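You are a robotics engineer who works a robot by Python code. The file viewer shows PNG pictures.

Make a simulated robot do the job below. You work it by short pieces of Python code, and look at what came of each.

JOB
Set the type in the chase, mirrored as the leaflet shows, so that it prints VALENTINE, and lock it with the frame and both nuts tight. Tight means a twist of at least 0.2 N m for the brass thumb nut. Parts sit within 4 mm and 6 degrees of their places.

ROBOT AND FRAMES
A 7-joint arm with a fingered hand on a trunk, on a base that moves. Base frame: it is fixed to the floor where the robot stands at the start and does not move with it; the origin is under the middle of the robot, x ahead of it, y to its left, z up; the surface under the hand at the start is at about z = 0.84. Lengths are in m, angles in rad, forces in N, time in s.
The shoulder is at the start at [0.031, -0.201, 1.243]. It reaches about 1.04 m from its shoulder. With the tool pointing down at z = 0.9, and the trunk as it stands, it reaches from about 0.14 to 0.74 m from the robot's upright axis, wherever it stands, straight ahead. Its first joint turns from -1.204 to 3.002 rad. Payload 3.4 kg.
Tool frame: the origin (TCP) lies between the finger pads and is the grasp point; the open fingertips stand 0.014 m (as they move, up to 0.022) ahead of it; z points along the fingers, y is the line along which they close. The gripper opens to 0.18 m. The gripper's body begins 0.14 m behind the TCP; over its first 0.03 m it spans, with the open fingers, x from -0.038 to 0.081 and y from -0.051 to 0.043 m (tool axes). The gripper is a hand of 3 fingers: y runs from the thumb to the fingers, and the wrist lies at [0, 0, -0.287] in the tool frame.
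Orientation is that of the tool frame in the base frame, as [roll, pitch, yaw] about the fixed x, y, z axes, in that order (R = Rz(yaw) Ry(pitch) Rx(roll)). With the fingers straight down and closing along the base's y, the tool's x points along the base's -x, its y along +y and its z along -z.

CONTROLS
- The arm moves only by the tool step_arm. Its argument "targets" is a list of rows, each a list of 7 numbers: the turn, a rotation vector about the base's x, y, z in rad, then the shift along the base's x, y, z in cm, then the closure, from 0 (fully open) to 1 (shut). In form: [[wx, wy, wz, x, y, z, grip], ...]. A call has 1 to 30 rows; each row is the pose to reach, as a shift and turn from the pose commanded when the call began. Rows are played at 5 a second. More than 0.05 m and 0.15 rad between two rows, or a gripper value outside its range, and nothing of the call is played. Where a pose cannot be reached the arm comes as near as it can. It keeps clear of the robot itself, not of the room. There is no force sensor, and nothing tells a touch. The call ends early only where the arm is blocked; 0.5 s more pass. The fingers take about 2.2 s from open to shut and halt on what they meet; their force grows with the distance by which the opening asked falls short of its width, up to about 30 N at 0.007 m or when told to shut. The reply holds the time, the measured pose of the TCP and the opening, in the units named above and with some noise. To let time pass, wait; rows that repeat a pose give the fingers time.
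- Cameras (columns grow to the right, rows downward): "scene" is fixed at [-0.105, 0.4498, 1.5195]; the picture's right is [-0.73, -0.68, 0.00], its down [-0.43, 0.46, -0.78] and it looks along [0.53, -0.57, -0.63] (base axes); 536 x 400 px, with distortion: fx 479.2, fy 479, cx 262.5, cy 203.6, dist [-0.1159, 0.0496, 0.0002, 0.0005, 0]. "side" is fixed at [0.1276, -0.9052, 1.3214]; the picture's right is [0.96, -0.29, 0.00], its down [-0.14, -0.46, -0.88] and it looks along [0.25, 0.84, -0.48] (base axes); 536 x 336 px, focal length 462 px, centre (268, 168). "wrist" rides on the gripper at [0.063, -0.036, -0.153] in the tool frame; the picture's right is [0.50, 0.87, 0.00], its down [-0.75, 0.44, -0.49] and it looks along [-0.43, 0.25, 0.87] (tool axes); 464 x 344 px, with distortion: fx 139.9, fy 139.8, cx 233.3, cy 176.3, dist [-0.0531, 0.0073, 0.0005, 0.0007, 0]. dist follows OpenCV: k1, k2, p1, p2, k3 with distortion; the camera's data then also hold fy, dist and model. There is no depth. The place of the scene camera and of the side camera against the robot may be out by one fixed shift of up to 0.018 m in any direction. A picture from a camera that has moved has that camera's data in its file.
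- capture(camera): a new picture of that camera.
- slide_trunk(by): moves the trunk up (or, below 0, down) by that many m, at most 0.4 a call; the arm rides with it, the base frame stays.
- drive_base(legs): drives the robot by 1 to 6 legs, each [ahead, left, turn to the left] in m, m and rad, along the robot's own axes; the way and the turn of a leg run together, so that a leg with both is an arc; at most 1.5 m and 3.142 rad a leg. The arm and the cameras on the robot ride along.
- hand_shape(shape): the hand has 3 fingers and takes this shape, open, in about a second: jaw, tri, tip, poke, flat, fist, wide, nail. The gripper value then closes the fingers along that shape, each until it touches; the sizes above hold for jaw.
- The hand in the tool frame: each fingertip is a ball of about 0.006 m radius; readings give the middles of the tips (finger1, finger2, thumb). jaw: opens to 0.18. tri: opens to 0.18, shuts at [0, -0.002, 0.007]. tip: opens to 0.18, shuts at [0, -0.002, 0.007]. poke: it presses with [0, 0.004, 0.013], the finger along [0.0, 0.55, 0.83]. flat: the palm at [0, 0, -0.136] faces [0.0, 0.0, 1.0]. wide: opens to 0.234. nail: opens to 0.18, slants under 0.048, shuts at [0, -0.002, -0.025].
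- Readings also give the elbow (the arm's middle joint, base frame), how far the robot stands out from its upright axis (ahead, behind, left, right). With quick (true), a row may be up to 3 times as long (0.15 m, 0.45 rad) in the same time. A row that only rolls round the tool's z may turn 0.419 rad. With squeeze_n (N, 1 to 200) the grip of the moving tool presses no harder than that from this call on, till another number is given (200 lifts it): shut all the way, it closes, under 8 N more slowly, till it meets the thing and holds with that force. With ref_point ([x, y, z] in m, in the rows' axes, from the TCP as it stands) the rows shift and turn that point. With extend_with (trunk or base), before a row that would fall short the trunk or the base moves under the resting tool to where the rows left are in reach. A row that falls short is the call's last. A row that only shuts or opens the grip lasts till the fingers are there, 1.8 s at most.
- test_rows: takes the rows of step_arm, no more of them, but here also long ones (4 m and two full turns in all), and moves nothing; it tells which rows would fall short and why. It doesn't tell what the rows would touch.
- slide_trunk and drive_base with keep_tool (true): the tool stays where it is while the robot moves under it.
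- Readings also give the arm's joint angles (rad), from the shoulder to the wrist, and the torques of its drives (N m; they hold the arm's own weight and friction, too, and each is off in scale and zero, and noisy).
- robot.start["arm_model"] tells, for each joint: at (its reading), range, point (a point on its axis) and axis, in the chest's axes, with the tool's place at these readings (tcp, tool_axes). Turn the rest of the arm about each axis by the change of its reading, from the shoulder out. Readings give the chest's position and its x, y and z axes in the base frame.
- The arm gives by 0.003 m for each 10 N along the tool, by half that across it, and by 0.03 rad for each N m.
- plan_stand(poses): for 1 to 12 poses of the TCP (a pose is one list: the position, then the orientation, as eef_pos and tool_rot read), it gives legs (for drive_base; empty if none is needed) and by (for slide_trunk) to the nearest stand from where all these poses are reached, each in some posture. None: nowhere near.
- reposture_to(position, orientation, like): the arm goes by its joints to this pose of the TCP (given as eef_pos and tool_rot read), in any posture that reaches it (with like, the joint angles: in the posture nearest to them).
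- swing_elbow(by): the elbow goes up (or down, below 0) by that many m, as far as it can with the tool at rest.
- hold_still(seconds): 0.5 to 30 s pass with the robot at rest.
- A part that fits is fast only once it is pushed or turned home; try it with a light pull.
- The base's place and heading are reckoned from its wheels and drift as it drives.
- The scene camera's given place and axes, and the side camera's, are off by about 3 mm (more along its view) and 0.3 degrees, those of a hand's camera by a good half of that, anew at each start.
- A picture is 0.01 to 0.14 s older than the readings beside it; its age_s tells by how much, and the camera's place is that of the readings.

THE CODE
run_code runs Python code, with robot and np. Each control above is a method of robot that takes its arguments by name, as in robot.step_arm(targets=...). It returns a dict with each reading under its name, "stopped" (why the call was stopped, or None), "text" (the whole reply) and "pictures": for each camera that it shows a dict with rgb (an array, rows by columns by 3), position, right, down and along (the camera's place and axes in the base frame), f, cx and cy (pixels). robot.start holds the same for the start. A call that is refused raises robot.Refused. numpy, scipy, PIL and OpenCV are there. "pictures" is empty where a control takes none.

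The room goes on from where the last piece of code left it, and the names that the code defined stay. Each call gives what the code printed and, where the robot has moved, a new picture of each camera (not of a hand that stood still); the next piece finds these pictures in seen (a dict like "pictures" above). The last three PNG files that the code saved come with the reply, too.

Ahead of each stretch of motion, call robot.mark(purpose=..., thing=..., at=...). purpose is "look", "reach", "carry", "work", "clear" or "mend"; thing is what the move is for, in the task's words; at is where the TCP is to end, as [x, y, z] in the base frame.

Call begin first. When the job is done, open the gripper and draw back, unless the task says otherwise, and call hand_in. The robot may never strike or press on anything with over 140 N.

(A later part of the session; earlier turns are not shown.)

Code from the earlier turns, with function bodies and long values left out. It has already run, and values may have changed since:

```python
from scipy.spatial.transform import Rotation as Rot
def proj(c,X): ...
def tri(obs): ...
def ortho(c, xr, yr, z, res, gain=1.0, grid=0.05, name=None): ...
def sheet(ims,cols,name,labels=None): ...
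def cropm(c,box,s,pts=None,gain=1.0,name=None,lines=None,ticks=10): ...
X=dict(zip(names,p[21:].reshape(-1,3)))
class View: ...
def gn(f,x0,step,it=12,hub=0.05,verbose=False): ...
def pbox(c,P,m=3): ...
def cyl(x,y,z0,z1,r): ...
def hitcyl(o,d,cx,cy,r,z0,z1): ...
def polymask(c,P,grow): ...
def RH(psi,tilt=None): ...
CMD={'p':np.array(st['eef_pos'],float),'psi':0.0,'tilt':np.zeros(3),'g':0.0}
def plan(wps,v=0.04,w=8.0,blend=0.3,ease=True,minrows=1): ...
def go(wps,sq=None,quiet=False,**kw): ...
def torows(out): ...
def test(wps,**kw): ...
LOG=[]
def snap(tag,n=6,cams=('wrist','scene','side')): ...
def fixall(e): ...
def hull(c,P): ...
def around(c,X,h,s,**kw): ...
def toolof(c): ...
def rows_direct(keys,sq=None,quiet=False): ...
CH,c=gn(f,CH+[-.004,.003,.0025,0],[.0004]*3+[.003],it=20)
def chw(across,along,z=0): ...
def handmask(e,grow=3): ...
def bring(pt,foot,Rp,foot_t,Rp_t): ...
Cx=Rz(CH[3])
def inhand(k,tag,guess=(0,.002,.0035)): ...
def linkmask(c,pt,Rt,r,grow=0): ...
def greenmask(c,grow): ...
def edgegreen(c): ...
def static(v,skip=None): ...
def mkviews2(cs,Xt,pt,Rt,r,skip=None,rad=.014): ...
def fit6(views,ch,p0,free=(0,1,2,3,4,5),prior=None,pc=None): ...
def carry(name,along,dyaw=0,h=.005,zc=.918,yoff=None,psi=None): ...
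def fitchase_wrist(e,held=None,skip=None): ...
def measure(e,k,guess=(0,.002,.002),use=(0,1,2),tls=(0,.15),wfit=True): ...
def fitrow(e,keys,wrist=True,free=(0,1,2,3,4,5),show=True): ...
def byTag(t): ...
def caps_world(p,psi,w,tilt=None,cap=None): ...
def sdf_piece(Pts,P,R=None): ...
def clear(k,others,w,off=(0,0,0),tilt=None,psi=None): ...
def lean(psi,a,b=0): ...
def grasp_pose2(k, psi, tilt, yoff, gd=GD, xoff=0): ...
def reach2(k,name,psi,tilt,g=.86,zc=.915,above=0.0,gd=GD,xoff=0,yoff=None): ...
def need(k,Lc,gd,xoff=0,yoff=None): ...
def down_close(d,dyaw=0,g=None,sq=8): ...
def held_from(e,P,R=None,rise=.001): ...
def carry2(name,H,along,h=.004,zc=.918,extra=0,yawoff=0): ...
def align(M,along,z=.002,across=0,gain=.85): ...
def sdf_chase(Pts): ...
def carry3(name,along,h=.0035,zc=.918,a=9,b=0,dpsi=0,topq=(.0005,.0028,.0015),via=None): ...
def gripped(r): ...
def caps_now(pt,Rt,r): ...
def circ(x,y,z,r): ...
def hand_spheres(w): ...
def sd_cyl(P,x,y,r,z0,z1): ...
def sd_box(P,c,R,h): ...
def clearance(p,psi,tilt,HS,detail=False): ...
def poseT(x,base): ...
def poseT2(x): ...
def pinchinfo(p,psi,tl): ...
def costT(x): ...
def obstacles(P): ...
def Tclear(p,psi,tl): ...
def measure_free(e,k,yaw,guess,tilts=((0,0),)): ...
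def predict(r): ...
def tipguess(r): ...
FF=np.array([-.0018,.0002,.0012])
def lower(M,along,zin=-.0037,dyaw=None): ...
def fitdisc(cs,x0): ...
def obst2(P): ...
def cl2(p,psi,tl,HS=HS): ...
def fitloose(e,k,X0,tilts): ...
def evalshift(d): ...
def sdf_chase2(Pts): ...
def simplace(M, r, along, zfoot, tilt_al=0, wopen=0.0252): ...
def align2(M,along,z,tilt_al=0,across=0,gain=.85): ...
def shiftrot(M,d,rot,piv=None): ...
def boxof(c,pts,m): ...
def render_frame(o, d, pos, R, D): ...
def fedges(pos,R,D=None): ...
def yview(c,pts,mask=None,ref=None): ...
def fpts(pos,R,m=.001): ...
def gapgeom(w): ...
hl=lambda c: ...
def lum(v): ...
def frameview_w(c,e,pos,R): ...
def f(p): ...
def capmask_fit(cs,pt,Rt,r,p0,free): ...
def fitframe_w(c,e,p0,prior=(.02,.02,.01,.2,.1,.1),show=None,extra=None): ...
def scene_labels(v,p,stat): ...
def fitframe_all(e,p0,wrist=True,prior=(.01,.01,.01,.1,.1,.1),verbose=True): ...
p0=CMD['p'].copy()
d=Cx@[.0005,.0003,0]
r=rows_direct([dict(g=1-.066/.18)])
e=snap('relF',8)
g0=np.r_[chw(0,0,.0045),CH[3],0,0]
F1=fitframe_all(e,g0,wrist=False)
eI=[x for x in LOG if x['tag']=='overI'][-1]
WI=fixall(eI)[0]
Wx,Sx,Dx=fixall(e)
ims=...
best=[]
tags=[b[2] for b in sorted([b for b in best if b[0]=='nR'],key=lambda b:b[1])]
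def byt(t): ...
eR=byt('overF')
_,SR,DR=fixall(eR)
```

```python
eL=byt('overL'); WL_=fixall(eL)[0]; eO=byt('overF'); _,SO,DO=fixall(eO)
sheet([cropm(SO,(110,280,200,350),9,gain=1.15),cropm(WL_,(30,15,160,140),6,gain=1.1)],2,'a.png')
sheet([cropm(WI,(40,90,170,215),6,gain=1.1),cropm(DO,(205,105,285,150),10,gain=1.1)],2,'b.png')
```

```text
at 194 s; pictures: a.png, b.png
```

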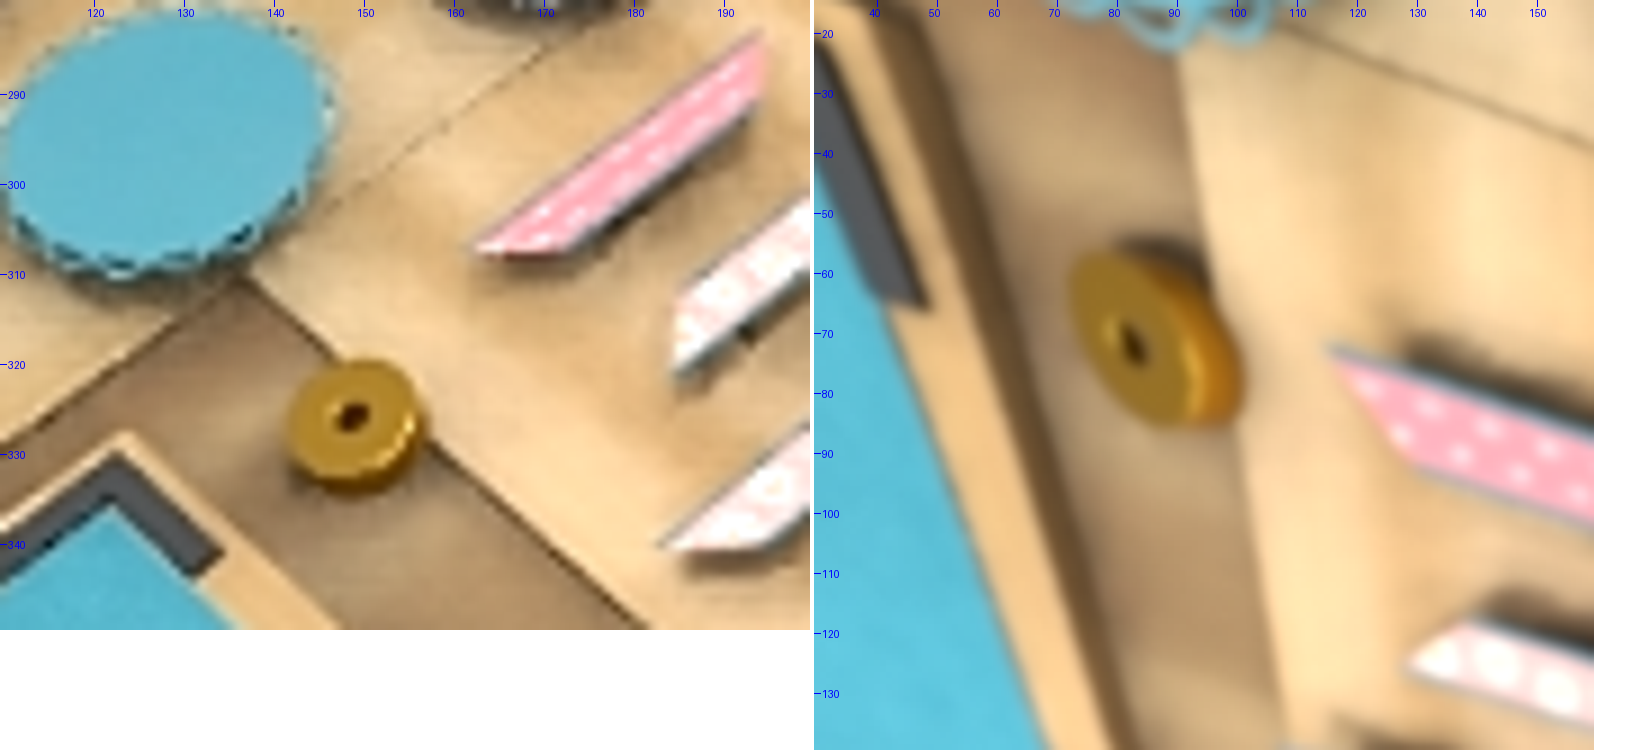

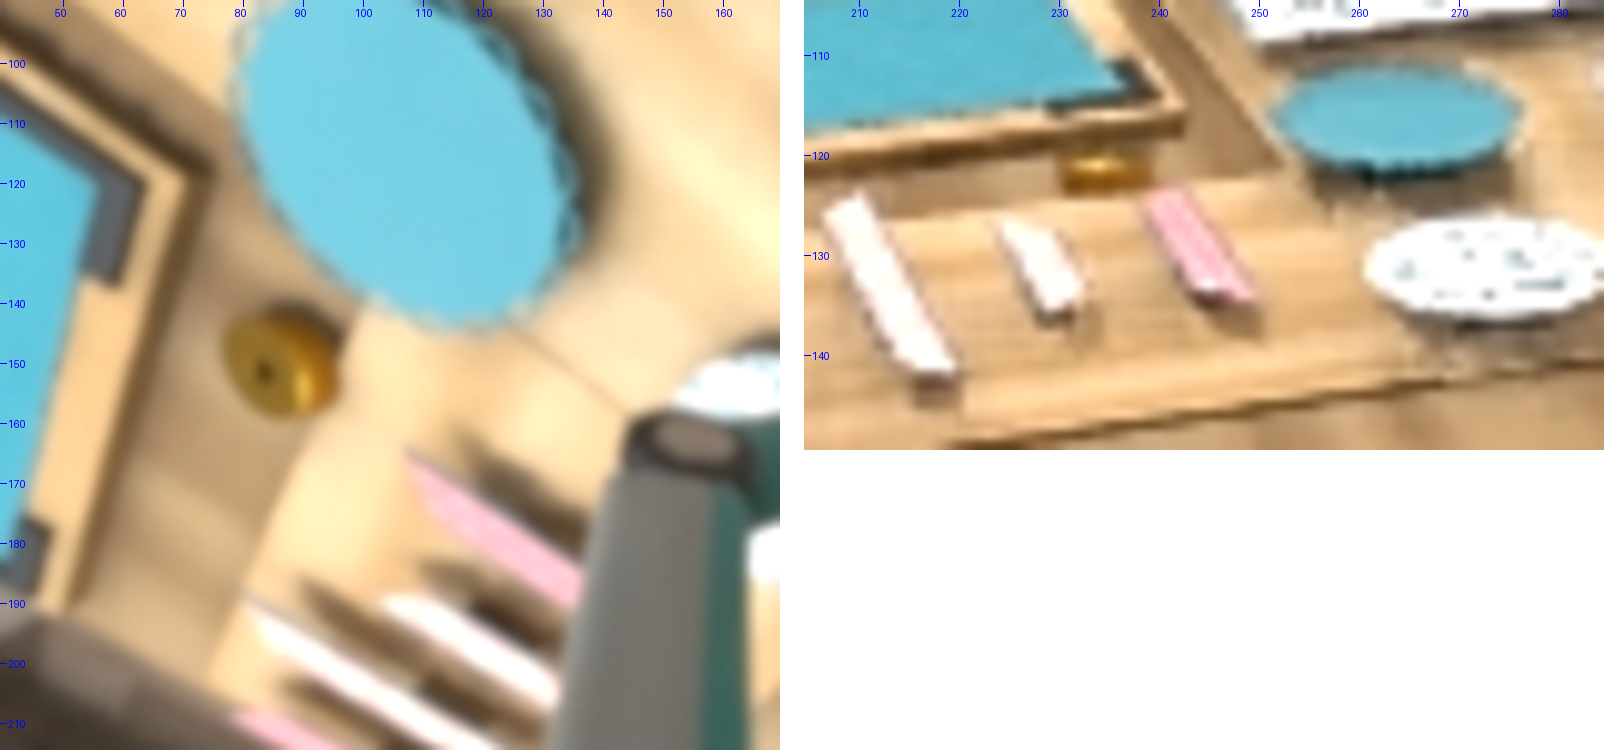

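```python
pts={'pad':[(SO,(123.5,327.2)),(WI,(70.5,119.5)),(DO,(242.5,115.5))],
'brk':[(SO,(134.5,340.8)),(WI,(60,137.5)),(WL_,(49,66.5))],
'rib1':[(SO,(161.3,307.3)),(WI,(106.5,164.5)),(WL_,(114.5,72))],
'rib1b':[(SO,(172.5,307.3)),(WL_,(128.5,91.5))],
'rib2':[(SO,(184.3,321.8)),(WL_,(127.5,126)),(WI,(102,190))],
'rib3':[(SO,(182.5,340.5)),(WI,(80,188.5))],
'hole':[(SO,(148.6,325.8)),(WI,(83.6,151.5)),(WL_,(82.7,71.8))]}
for k,o in pts.items(): Xk,res=tri([(c,np.array(uv,float)) for c,uv in o]); X[k]=Xk; print(k,Xk.round(4),res)
dsc=fitdisc([SO,WI,DO],[.448,.213,.856,.035]); print(dsc)
ND=dict(R=.0125,H=.0095,hr=.0027)
def render_nut(o,d,pos,R,D):
    # pos = centre of the top face
    o=(o-pos)@R; d=d@R; t,tp=hitcyl(o,d,0,0,D['R'],-D['H'],0); tt=-o[2]/d[...,2]; rr=np.hypot(o[0]+tt*d[...,0],o[1]+tt*d[...,1])
    lab=np.where(np.isfinite(t),np.where(tp,np.where(rr<D['hr'],3,1),2),0); return lab,t
def nutview(c,pos,mask=None,m=4):
    w=c['f']<200; P=cyl(pos[0],pos[1],pos[2]-.011,pos[2]+.001,.0135); mk=polymask(c,P,m-1).astype(np.float32)
    if mask is not None: mk=mk*mask
    return View(c,pbox(c,P,m),4 if w else 6,1.15 if w else .3,mk)
vs=[nutview(c,X['hole']) for c in(SO,WI,WL_)]
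for v in vs:
    im=v.img; y=np.maximum(im[...,0]-1.65*im[...,2],-.03)*1.5; l=im@np.array([.3,.59,.11],np.float32); v.img=np.stack([y,y*.5,l*.7],-1)
def f(p):
    D=dict(R=p[3],H=p[4],hr=p[5]); R=Rot.from_rotvec([p[6],p[7],0]).as_matrix()
    return np.concatenate([v.fit(render_nut(v.o,v.d,p[:3]+(np.r_[p[6+2*i:8+2*i],0] if i else 0),R,D)[0],4,smooth=(0,2)) for i,v in enumerate(vs)]+[p[8:]/.001*.05])
p,c=gn(f,np.r_[X['hole'],.0125,.0095,.0027,0,0,0,0,0,0],[.0004]*6+[.03,.03]+[.0004]*4,it=20,hub=.08); print(p[:3],(p[3:6]*1e3).round(2),np.degrees(p[6:8]),p[8:]*1e3,c)
sheet([v.show(9) for v in vs],3,'a.png'); nutfit=p
```

```text
pad [0.4004 0.2532 0.8467] [array([0.01, 0.29]), array([-0.7 ,  0.35]), array([0.35, 0.13])]
brk [0.3639 0.2571 0.8482] [array([-0.46, -0.01]), array([-0.64,  0.27]), array([1.62, 0.34])]
rib1 [0.3822 0.185  0.8557] [array([-0.53, -0.02]), array([-0.01,  0.18]), array([0.79, 0.68])]
rib1b [0.3682 0.1716 0.8559] [array([-0.74, -0.1 ]), array([1.06, 1.2 ])]
rib2 [0.3291 0.1756 0.8546] [array([ 0.24, -0.3 ]), array([0.97, 0.39]), array([-0.86, -0.6 ])]
rib3 [0.3021 0.2032 0.8546] [array([-0.14,  0.06]), array([0.11, 0.13])]
hole [0.3705 0.2222 0.8496] [array([-0.31, -0.08]), array([-0.3 , -0.01]), array([0.97, 0.56])]
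[0.4476 0.209  0.8575 0.0331]
[0.3707 0.2218 0.8482] [12.62  8.51  3.37] [-13.6758  -0.5764] [-0.2656  1.4921 -0.2643  2.6739] 5.800184235154039
at 194 s; pictures: none, as the robot has not moved
```

```python
def nedges(pos,R,D=None):
    D=D or ND; return [[pos+R@[r_*np.cos(t),r_*np.sin(t),z] for t in np.linspace(0,6.29,25)] for r_,z in((D['R'],0),(D['R'],-D['H']),(D['hr'],0))]
out=[]
for tl in (0,-8,-13.7):
    def f(q):
        D=dict(R=q[3],H=q[4],hr=.003); R=Rot.from_rotvec([np.radians(tl),0,0]).as_matrix()
        return np.concatenate([v.fit(render_nut(v.o,v.d,q[:3]+(np.r_[q[3+2*i:5+2*i],0] if i else 0),R,D)[0],4,smooth=(0,2)) for i,v in enumerate(vs)]+[q[5:]/.001*.05])
    q,c=gn(f,np.r_[nutfit[:5],nutfit[8:]],[.0004]*9,it=15,hub=.08); print(tl,q[:3],(q[3:]*1e3).round(1),round(c,2))
    R=Rot.from_rotvec([np.radians(tl),0,0]).as_matrix(); D=dict(R=q[3],H=q[4],hr=.003)
    out+=[around(c_,q[:3],h,s,lines=nedges(q[:3]+o,R,D)[:2],gain=1.2) for c_,h,s,o in((SO,12,14,0),(WI,14,12,np.r_[q[5:7],0]),(WL_,21,8,np.r_[q[7:9],0]),(DO,8,21,0))]
sheet(out,4,'a.png')
```

```text
0 [0.371  0.2207 0.8488] [11.9  9.9  0.5  0.7 -0.2  1.6] 9.21
-8 [0.3714 0.2212 0.8477] [12.4  8.5 -1.1  1.6 -1.   3.1] 6.66
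-13.7 [0.3709 0.2217 0.8478] [12.6  8.5 -0.9  1.8 -0.6  3.1] 5.83
at 194 s; pictures: a.png
```

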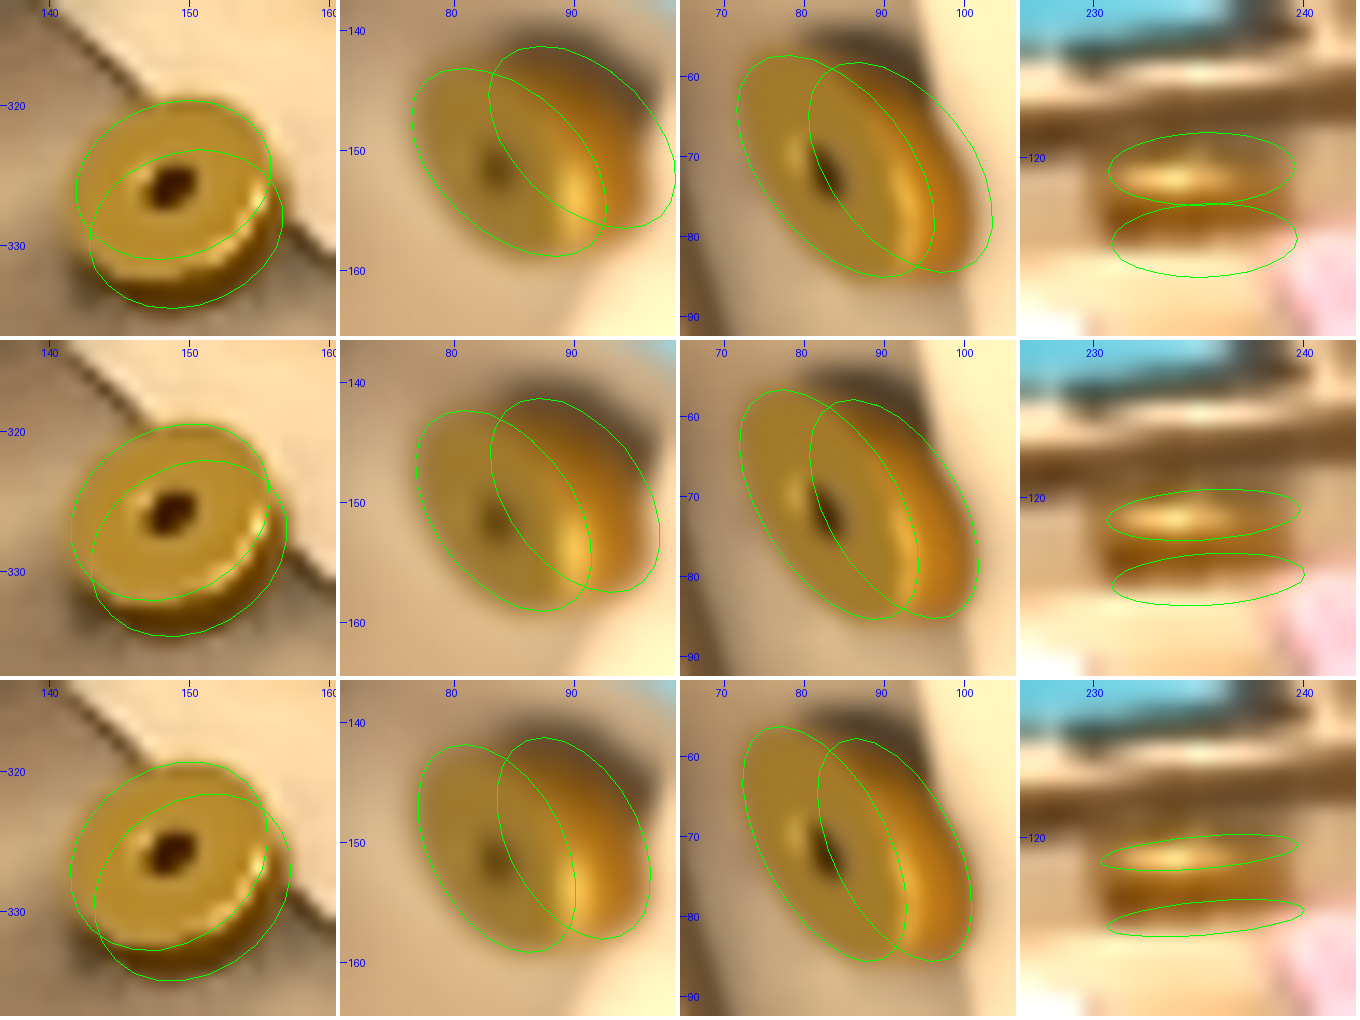

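```python
ND=dict(R=.0125,H=.0085,hr=.003)
NL=np.array([.3708,.2216,.8484]); tiltL=np.array([-7.5,0,0])
def obstL(P,sweep=True):
    lo=.80 if sweep else .853   # anything that passes down through the level of a raised piece counts
    return {'pad':sd_box(P,np.array([.30,.3525,.8425]),np.eye(3),[.1005,.10,.0045]),'brk':sd_box(P,np.array([.381,.272,.8445]),np.eye(3),[.018,.016,.0045]),
      'disc':sd_cyl(P,.4476,.209,.0365,lo,.8585),
      'rib1':np.maximum(sd_box(P,np.array([.3752,.135,.83]),np.eye(3),[.0075,.05,.027]),((P[:,1]-.1716)-(P[:,0]-.3682))*.707),
      'rib2':sd_box(P,np.array([.3365,.135,.83]),np.eye(3),[.0075,.041,.027]),'rib3':sd_box(P,np.array([.2947,.135,.83]),np.eye(3),[.0075,.068,.027])}
for w in(.031,.034):
    HSn=hand_spheres(w); res=[]
    for psi in np.arange(0,120,5.):
        for tl in (tiltL,):
            R=RH(psi,tl); tcp=NL+R@[0,0,.0025-.007]; P=tcp+HSn[0]@R.T; o={k:round(float((v-HSn[1]).min())*1e3,1) for k,v in obstL(P).items()}; res.append((min(o.values()),psi,o))
    for x in sorted(res,key=lambda x:-x[0])[:5]: print(w,x)
print(tcp)
```

```text
0.031 (0.2, np.float64(115.0), {'pad': 0.2, 'brk': 9.1, 'disc': 5.4, 'rib1': 0.7, 'rib2': 15.4, 'rib3': 45.6})
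0.031 (-1.0, np.float64(110.0), {'pad': -1.0, 'brk': 11.5, 'disc': 3.1, 'rib1': 3.0, 'rib2': 13.1, 'rib3': 48.8})
0.031 (-1.1, np.float64(0.0), {'pad': 2.8, 'brk': 6.0, 'disc': 8.1, 'rib1': -1.1, 'rib2': 18.3, 'rib3': 42.4})
0.031 (-2.5, np.float64(5.0), {'pad': 1.5, 'brk': 3.0, 'disc': 11.1, 'rib1': -2.5, 'rib2': 21.6, 'rib3': 39.2})
0.031 (-2.5, np.float64(15.0), {'pad': -1.4, 'brk': -1.2, 'disc': 17.5, 'rib1': -2.5, 'rib2': 28.0, 'rib3': 33.7})
0.034 (-0.6, np.float64(115.0), {'pad': -0.6, 'brk': 8.9, 'disc': 4.6, 'rib1': -0.3, 'rib2': 14.7, 'rib3': 45.4})
0.034 (-1.6, np.float64(0.0), {'pad': 2.2, 'brk': 5.8, 'disc': 7.5, 'rib1': -1.6, 'rib2': 17.9, 'rib3': 42.1})
0.034 (-1.6, np.float64(110.0), {'pad': -1.6, 'brk': 11.7, 'disc': 2.1, 'rib1': 2.2, 'rib2': 12.1, 'rib3': 48.6})
0.034 (-2.3, np.float64(5.0), {'pad': 1.5, 'brk': 2.4, 'disc': 10.6, 'rib1': -2.3, 'rib2': 21.4, 'rib3': 38.7})
0.034 (-2.3, np.float64(15.0), {'pad': -2.3, 'brk': -1.7, 'disc': 17.3, 'rib1': -2.3, 'rib2': 27.8, 'rib3': 32.9})
[0.3708 0.2222 0.8529]
at 194 s; pictures: none, as the robot has not moved
```

```python
def reachtest(p,psi,tilt=(0,0,0)):
    out=plan([dict(p=CMD['p']+[0,0,.05]),dict(p=np.r_[p[:2],.92],psi=psi,tilt=np.array(tilt,float)),dict(p=np.array(p))],v=.04,w=8); n=len(out)
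    if n>30: out=[out[int(round(i))] for i in np.linspace(0,n-1,30)]
    r=robot.test_rows(targets=torows(out)); return r['text'].split('\n')[0][:230]
for psi in(230,350): print(psi,reachtest(np.array([.3708,.2222,.853]),psi,tiltL))
for nm,al in(('L',.1106),('R',-.1106)):
    for psi in(-40,-30,-20,-10,300,310,320,330): print(nm,psi,reachtest(chw(0,al,.02),psi))
print(robot.start['arm_model'][-1] if isinstance(robot.start['arm_model'],list) else robot.start['arm_model'])
```

```text
230 every row is in reach
350 every row is in reach
L -40 would fall short: row 25, 26, 27, 28, 29, 30 (row 25: joint 6, 7 at its end (1 is at the shoulder); short by 0.004 m and 0.14 rad; another posture of the arm reaches the last pose; with extend_with the robot looks for a place from
L -30 would fall short: row 26, 27, 28, 29, 30 (row 26: joint 6, 7 at its end (1 is at the shoulder); short by 0.003 m and 0.14 rad; another posture of the arm reaches the last pose; with extend_with the robot looks for a place from whi
L -20 would fall short: row 27, 28, 29, 30 (row 27: joint 6, 7 at its end (1 is at the shoulder); short by 0.006 m and 0.244 rad; another posture of the arm reaches the last pose; with extend_with the robot looks for a place from which 
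L -10 would fall short: row 27, 28, 29, 30 (row 27: joint 6, 7 at its end (1 is at the shoulder); short by 0.002 m and 0.07 rad; another posture of the arm reaches the last pose; with extend_with the robot looks for a place from which t
L 300 every row is in reach
L 310 every row is in reach
L 320 every row is in reach
L 330 every row is in reach
R -40 every row is in reach
R -30 every row is in reach
R -20 every row is in reach
R -10 every row is in reach
R 300 every row is in reach
R 310 every row is in reach
R 320 every row is in reach
R 330 would fall short: row 9, 10, 11 (row 9: joint 7 at its end (1 is at the shoulder); short by 0.017 m and 0.122 rad; another posture of the arm reaches the last pose; with extend_with the robot looks for a place from which the rows 
{'at': [1.62734, 0.81647, -1.13813, 1.70972, -1.49418, 2.01306, 2.48325], 'range': [[-1.15192, 2.96706], [-0.40143, 2.56563], [-2.56563, 2.56563], [0.03491, 2.51327], [-2.86234, 2.86234], [-2.00713, 2.00713], [-3.00197, 3.00197]], 'point': [[0.0161, -0.1206, 0.001], [0.0161, -0.1955, 0.0014], [0.095, -0.2796, 0.0064], [0.2995, -0.4558, 0.0329], [0.3848, -0.3946, 0.0869], [0.4615, -0.1804, 0.1918], [0.4638, -0.1809, 0.1368]], 'axis': [[-0.0002, -1.0, 0.0044], [0.0596, -0.0044, -0.9982], [0.6835, -0.7287, 0.044], [-0.3592, -0.2832, 0.8893], [0.5347, 0.7185, 0.4447], [-0.7902, 0.6117, -0.0382], [0.0418, -0.0084, -0.9991]], 'slides': [False, False, False, False, False, False, False], 'tcp': [0.4735, -0.1828, -0.0952], 'tool_axes': [[-0.9991, -0.0001, -0.0418], [0.0002, 1.0, -0.0084], [0.0418, -0.0084, -0.9991]]}
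at 194 s; pictures: scene, wrist, side
```

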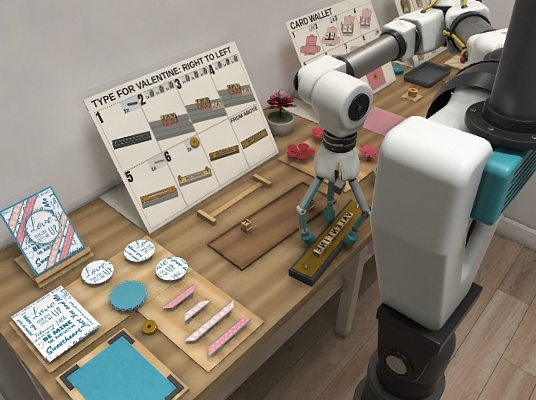

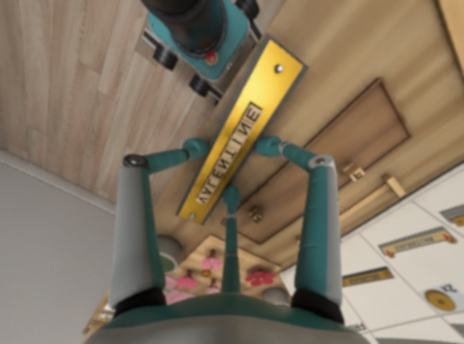

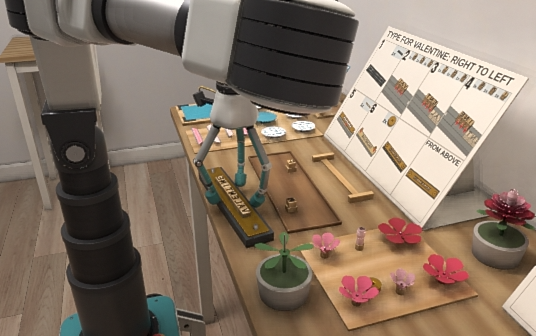

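```python
psiN=350; RN=RH(psiN,tiltL); tN=NL+RN@[0,0,-.0045]; c=tN-FF-RN[:,2]*.019; p0=CMD['p'].copy(); u=c-p0; u[2]=0; u/=np.linalg.norm(u)
wps=[dict(p=p0+[0,0,.034],v=.014),dict(p=np.r_[(p0+u*.03)[:2],.92],v=.03),dict(p=np.r_[(c-u*.025)[:2],.918],psi=psiN-3,tilt=tiltL*1.,g=1-.033/.18,v=.043),dict(p=c-RN[:,2]*.02,psi=psiN,v=.02),dict(p=c,v=.009)]
test(wps); robot.mark(purpose='reach',thing='brass thumb nut',at=tN.tolist())
r=go(wps); print(r['fingertips'])
e=snap('overNL',8); Wx,Sx,Dx=fixall(e); pt,Rt=toolof(Wx); C=caps_now(pt,Rt,r); print(pt)
RL=Rot.from_rotvec(np.radians(tiltL)).as_matrix(); L=nedges(NL,RL); Cf=[c_+(tN-pt) for c_ in C]
sheet([around(Wx,NL,55,6,lines=L,gain=1.1),around(Sx,NL,36,9,lines=L+[hull(Sx,c_) for c_ in C],gain=1.2),around(Dx,NL,22,14,lines=L,gain=1.2)],3,'a.png')
```

```text
19 rows: every row is in reach
t 198.6 stopped None pos [0.3699, 0.2252, 0.871] err mm [-2.7  0.7  0.5] rot err deg [-0.08  0.11 -0.03] w 0.0346 q [1.539, -0.22, -1.742, 1.333, -1.599, 1.536, -2.976]
[[0.0194, 0.0112, 0.0069], [-0.0201, 0.0115, 0.0064], [-0.0011, -0.0228, 0.0076]]
[0.3697 0.2265 0.8712]
at 199 s; pictures: scene, wrist, side, a.png
```

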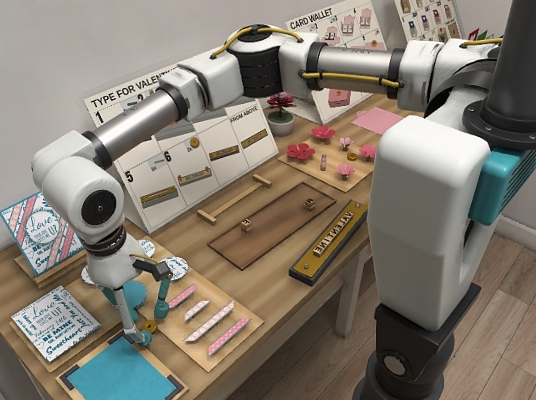

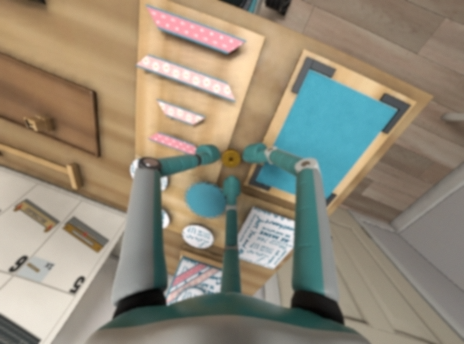

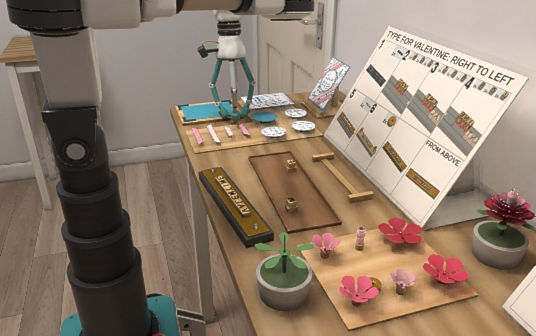

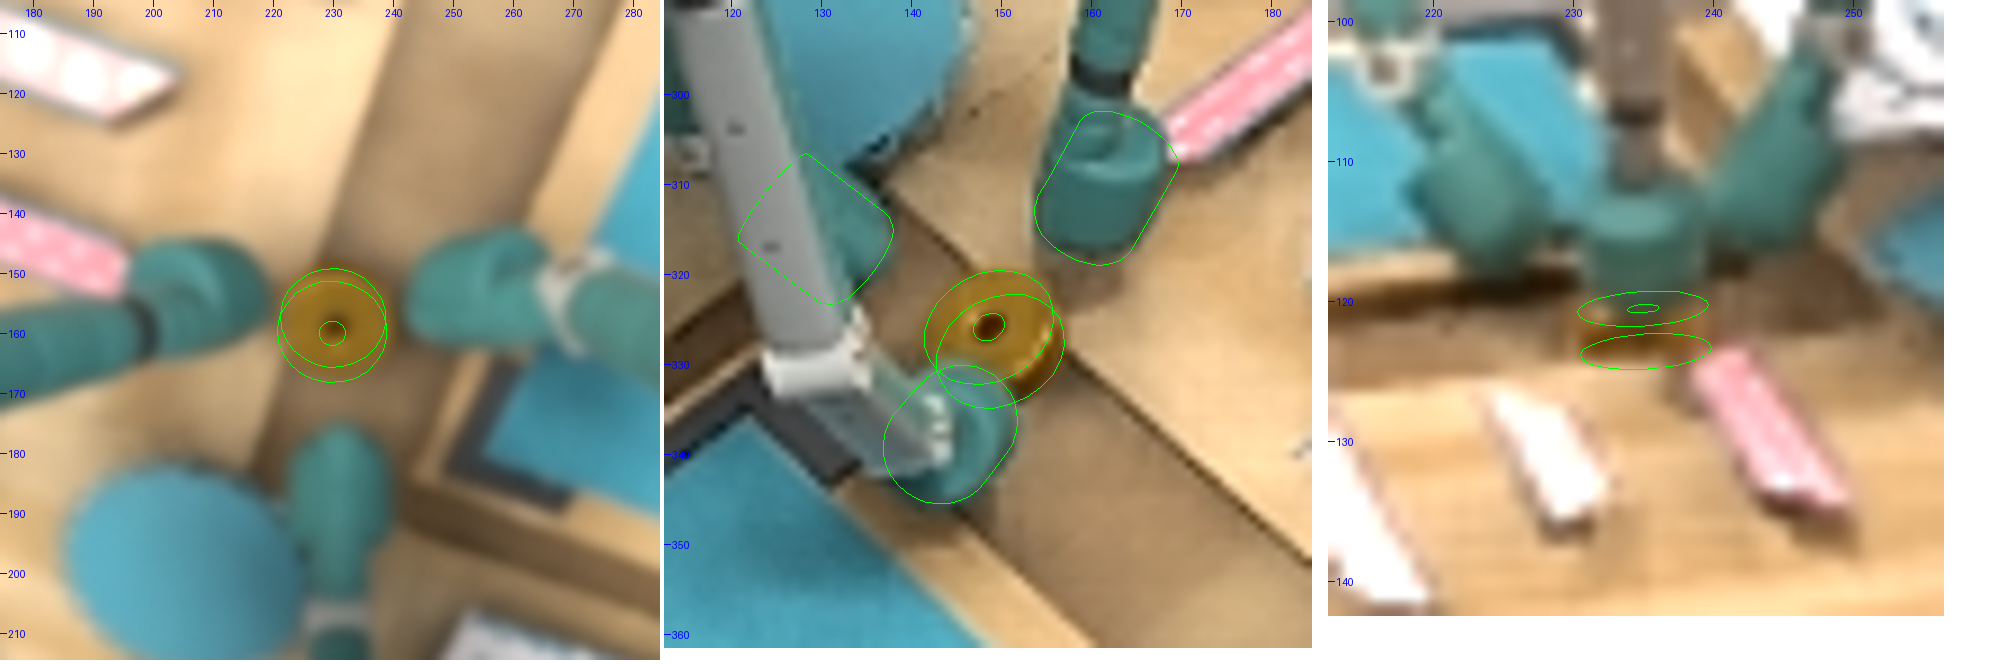

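```python
def yel(v):
    im=v.img; y=np.maximum(im[...,0]-1.65*im[...,2],-.03)*1.5; l=im@np.array([.3,.59,.11],np.float32); v.img=np.stack([y,y*.5,l*.7],-1); return v
def fitnut_w(Wx,pos,R,mask=None,pz=.0007,ptl=.03,show='b.png'):
    v=yel(nutview(Wx,pos,greenmask(Wx,2) if mask is None else mask,m=6))
    def f(q):
        Rq=Rot.from_rotvec([q[3],q[4],0]).as_matrix()@R
        return np.r_[v.fit(render_nut(v.o,v.d,q[:3],Rq,ND)[0],4,smooth=(0,1)),(q[2]-pos[2])/pz*.1,q[3:]/ptl*.1]
    q,c=gn(f,np.r_[pos,0,0],[.0004]*3+[.03,.03],it=20,hub=.08)
    if show: v.show(10).save(show)
    return q[:3],Rot.from_rotvec([q[3],q[4],0]).as_matrix()@R,c
q,Rq,c=fitnut_w(Wx,NL,RL,pz=.0003); print(q,(Rt.T@(q-pt)*1e3).round(1),Rq[:,2],c)
q2,Rq2,c=fitnut_w(Wx,NL,RL,pz=.01,ptl=.3); print(q2,(Rt.T@(q2-pt)*1e3).round(1),Rq2[:,2],c)
print(r['eef_pos'])
```

```text
[0.3687 0.2219 0.8484] [ 0.7 -1.7 23.2] [-0.015   0.1437  0.9895] 0.7889780424378925
[0.3678 0.2219 0.8498] [ 1.5 -2.  21.9] [-0.1149  0.141   0.9833] 0.7598882477642198
[0.3699, 0.2252, 0.871]
at 199 s; pictures: b.png
```

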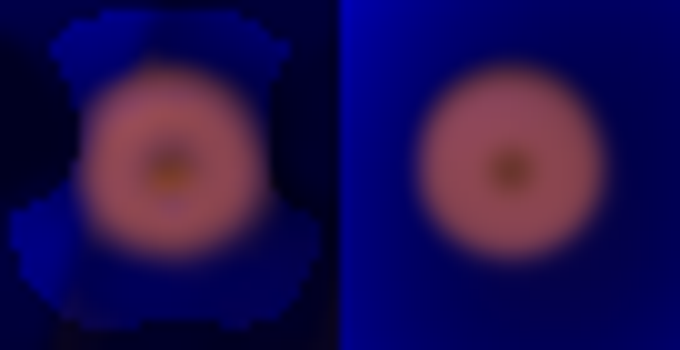

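```python
d=Rt@[.0009,-.0018,.0180]; dl=Rt@[.0009,-.0018,0]; p0=CMD['p'].copy()
r=go([dict(p=p0+dl+(d-dl)*.3,psi=348.5,g=1-.032/.18,v=.006),dict(p=p0+dl+(d-dl)*.75,v=.006),dict(p=p0+d,v=.003)]); print(r['fingertips'])
e=snap('atNL',8); Wx,Sx,Dx=fixall(e); pt,Rt=toolof(Wx); print(pt)
q,Rq,c=fitnut_w(Wx,np.r_[pt[:2],NL[2]],RL,pz=.002,show=None); print(q,(Rt.T@(q-pt)*1e3).round(1),Rq[:,2],c)
L=nedges(q,Rq)[:1]
sheet([around(Wx,NL,45,6,lines=L,gain=1.1),around(Sx,NL,30,9,gain=1.2),around(Dx,NL,18,15,gain=1.2)],3,'a.png')
```

```text
t 200.1 stopped None pos [0.3675, 0.2211, 0.856] err mm [-3.9  0.6  3.1] rot err deg [0.06 0.4  0.2 ] w 0.0316 q [1.517, -0.211, -1.761, 1.339, -1.614, 1.513, -2.955]
[[0.0195, 0.0112, 0.0074], [-0.0193, 0.0113, 0.0071], [0.0005, -0.0223, 0.0066]]
[0.3681 0.2225 0.8556]
[0.3691 0.2221 0.8484] [-1.   0.7  7.2] [-0.0423  0.148   0.9881] 0.803149804534285
at 200 s; pictures: scene, wrist, side, a.png
```

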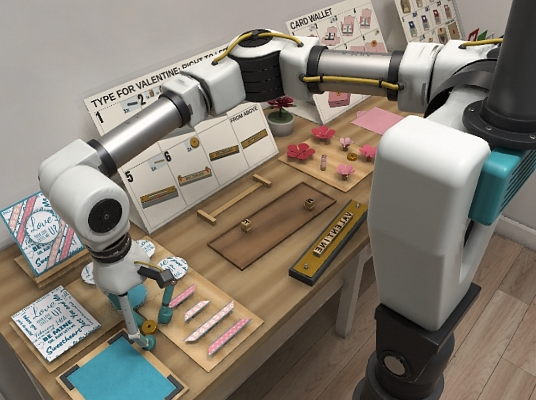

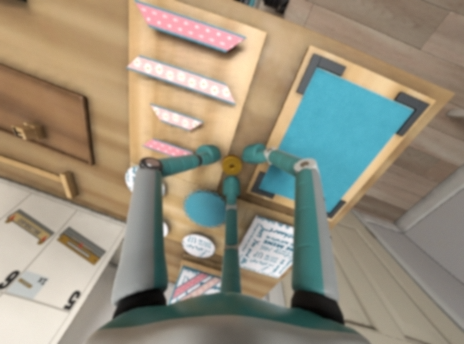

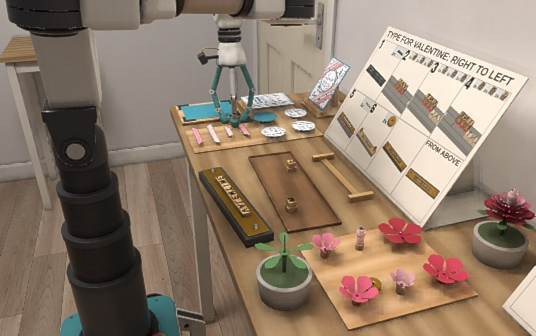

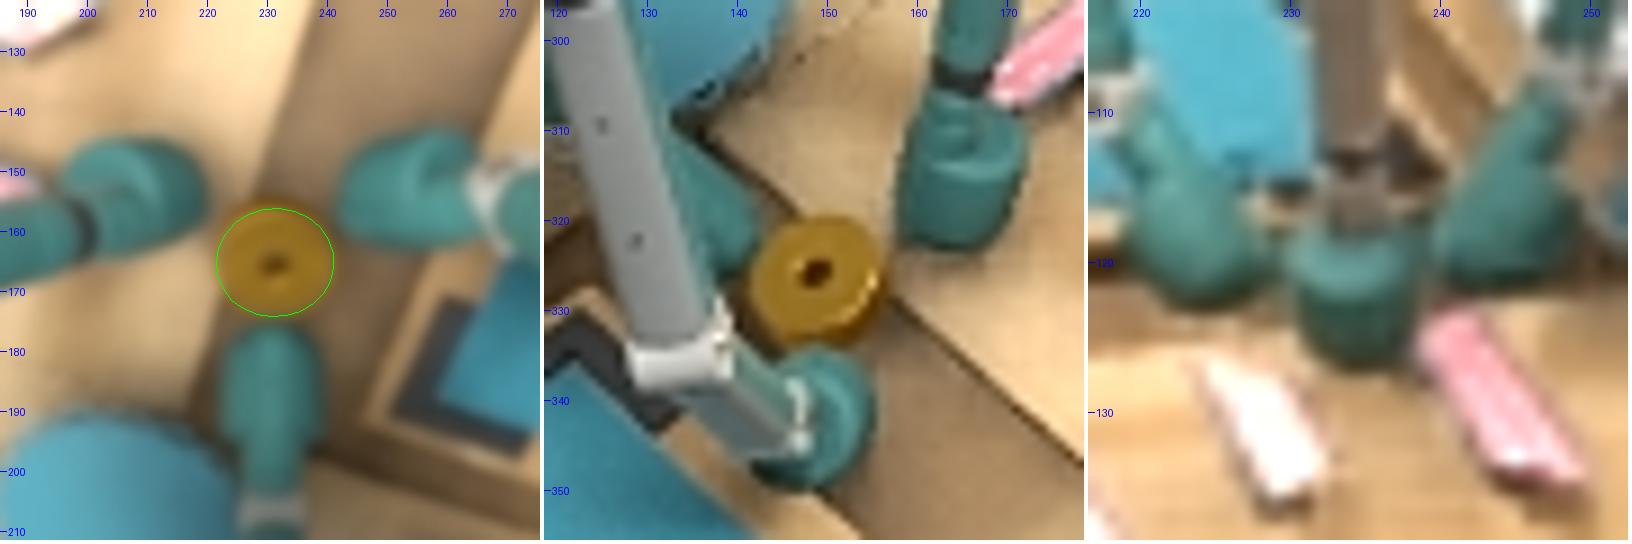

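```python
for t in('overNL','atNL'): print(byt(t)['r']['joint torques'],byt(t)['r']['eef_pos'],byt(t)['cmd']['p'].round(4))
C=caps_now(pt,Rt,r); print([c_[c_[:,2].argmin()].round(4) for c_ in C]); print([(pt+Rt@t).round(4) for t in r['fingertips']])
sheet([around(Sx,NL,26,14,gain=1.3,lines=[hull(Sx,c_) for c_ in C]),around(Dx,NL,16,23,gain=1.3,lines=[hull(Dx,c_) for c_ in C])],2,'a.png')
print(robot.capture.__doc__ if hasattr(robot.capture,'__doc__') else '')
```

```text
[19.95, 0.05, 8.78, 0.61, 0.61, 0.15, -0.04] [0.3699, 0.2252, 0.871] [0.3726 0.2245 0.8705]
[18.11, 0.13, 6.86, 1.11, 0.31, 0.09, -0.03] [0.3675, 0.2211, 0.856] [0.3714 0.2205 0.8529]
[array([0.346 , 0.2415, 0.834 ]), array([0.3963, 0.2317, 0.8353]), array([0.3617, 0.1916, 0.8411])]
[array([0.3511, 0.2362, 0.8465]), array([0.3892, 0.2289, 0.8475]), array([0.3632, 0.2001, 0.8519])]
None
at 200 s; pictures: a.png
```

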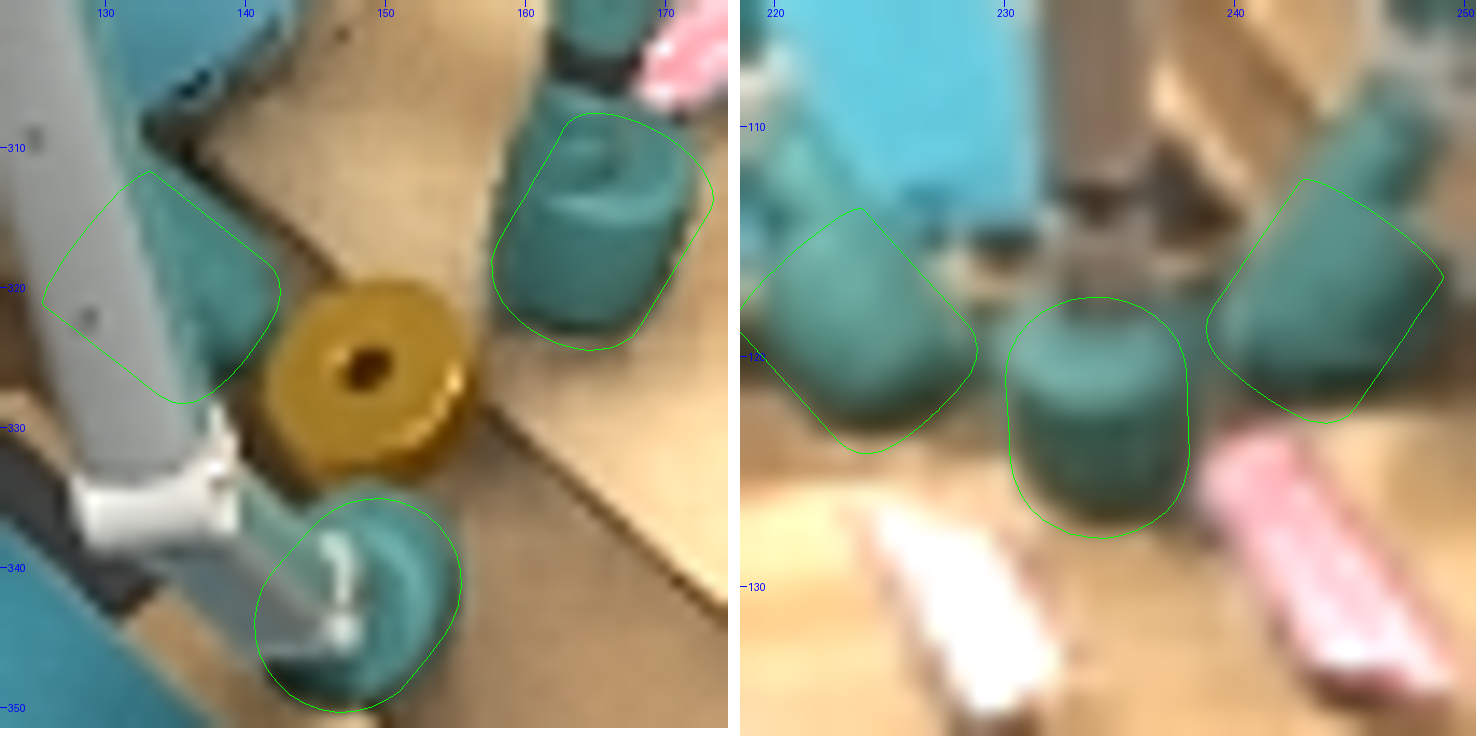

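```python
piv=np.array([.370,.2325,.842]); dR=Rot.from_rotvec(np.radians([2.5,0,0])).as_matrix()
k_=bring(pt,piv,np.eye(3),piv+Rt@[-.001,.0006,0]+[0,0,.0003],dR); print(k_)
r=rows_direct([k_,dict(g=1-.014/.18)],sq=5); print(r['fingertips'],r['joint torques'])
e=snap('gripNL',8); Wx,Sx,Dx=fixall(e); pt,Rt=toolof(Wx); print(pt)
q,Rq,c=fitnut_w(Wx,np.r_[pt[:2],NL[2]],RL,pz=.002,show=None); print(q,(Rt.T@(q-pt)*1e3).round(1),Rq[:,2],c)
L=nedges(q,Rq)[:1]
sheet([around(Wx,NL,30,9,lines=L,gain=1.1),around(Sx,NL,24,11,gain=1.3),around(Dx,NL,16,17,gain=1.3)],3,'a.png')
```

```text
{'p': array([0.3725, 0.2203, 0.8527]), 'psi': np.float64(348.5), 'tilt': array([-5.,  0., -0.])}
t 201.4 stopped None pos [0.3704, 0.2212, 0.8557] err mm [-2.1  0.9  3. ] rot err deg [-0.03 -0.15 -0.09] w 0.0223 q [1.515, -0.178, -1.754, 1.381, -1.632, 1.48, -2.937]
[[0.0148, 0.0086, 0.0074], [-0.0142, 0.0086, 0.0076], [0.0001, -0.0169, 0.006]] [19.4, -1.09, 8.66, 1.17, 0.43, -0.37, 0.06]
[0.3699 0.2205 0.8547]
[0.3694 0.2208 0.849 ] [0.6 0.7 5.7] [-0.0136  0.1321  0.9911] 0.7058602119742672
at 201 s; pictures: scene, wrist, side, a.png
```

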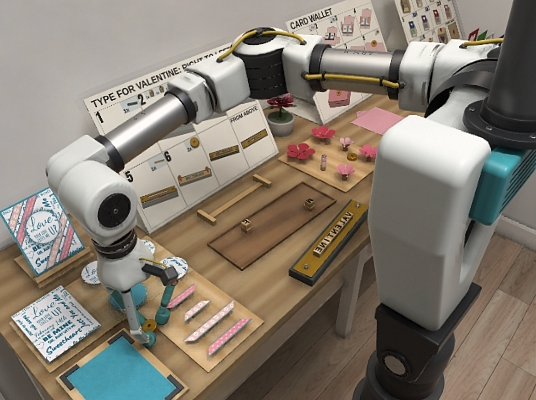

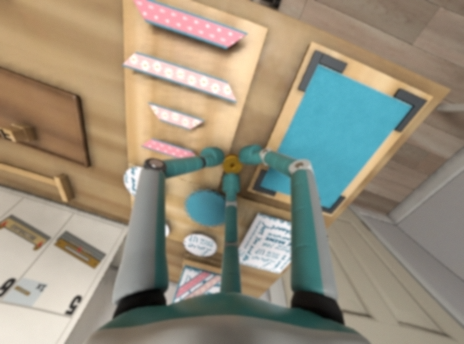

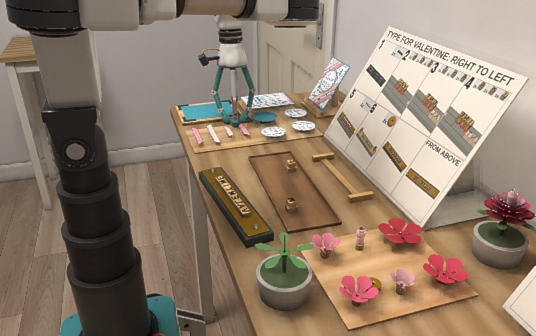

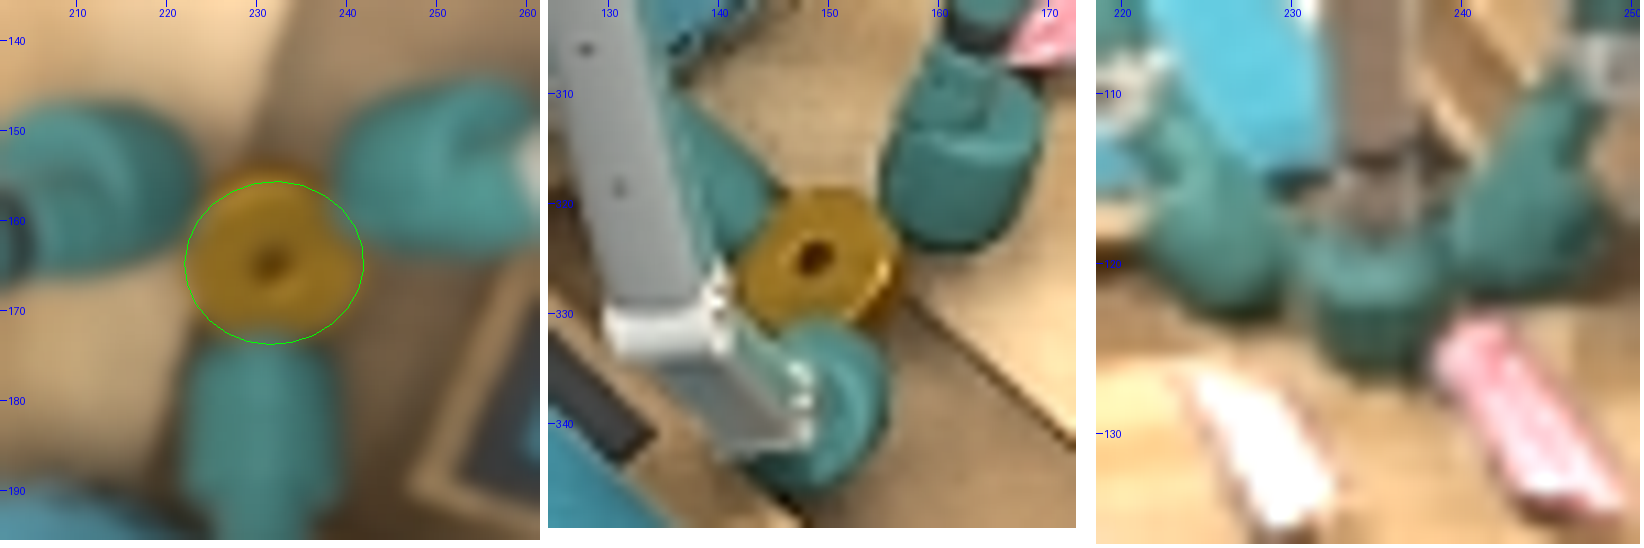

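```python
gN=Rt.T@(q-pt); RNt=Rt.T@Rq
studL=chw(0,.1106,.0114)
robot.mark(purpose='carry',thing='brass thumb nut',at=(studL+[0,0,.014]).tolist())
r=go([dict(p=CMD['p']-Rt[:,2]*.030,v=.008)]); print(r['fingertips'],r['joint torques'])
e=snap('liftNL',8); Wx,Sx,Dx=fixall(e); pt,Rt=toolof(Wx); print(pt)
q,Rq,c=fitnut_w(Wx,pt+Rt@gN,Rt@RNt,pz=.002,show=None); print(q,(Rt.T@(q-pt)*1e3).round(1),Rq[:,2],c)
L=nedges(q,Rq)[:2]
sheet([around(Wx,q,30,9,lines=L[:1],gain=1.1),around(Sx,q,24,11,gain=1.3,lines=L),around(Dx,q,16,17,gain=1.3,lines=L)],3,'a.png')
```

```text
t 203.2 stopped None pos [0.3696, 0.2232, 0.8837] err mm [-2.8  0.2  1.2] rot err deg [ 0.08 -0.17 -0.21] w 0.0218 q [1.553, -0.18, -1.721, 1.393, -1.6, 1.513, -2.93]
[[0.0148, 0.0086, 0.0074], [-0.0142, 0.0086, 0.0076], [0.0002, -0.0167, 0.0069]] [20.34, -1.08, 9.13, 0.42, 0.74, 0.16, -0.09]
[0.3696 0.2257 0.8846]
[0.3664 0.2252 0.8828] [ 3.  -1.   1.8] [-0.0512  0.1331  0.9898] 1.3801868254473615
at 203 s; pictures: scene, wrist, side, a.png
```

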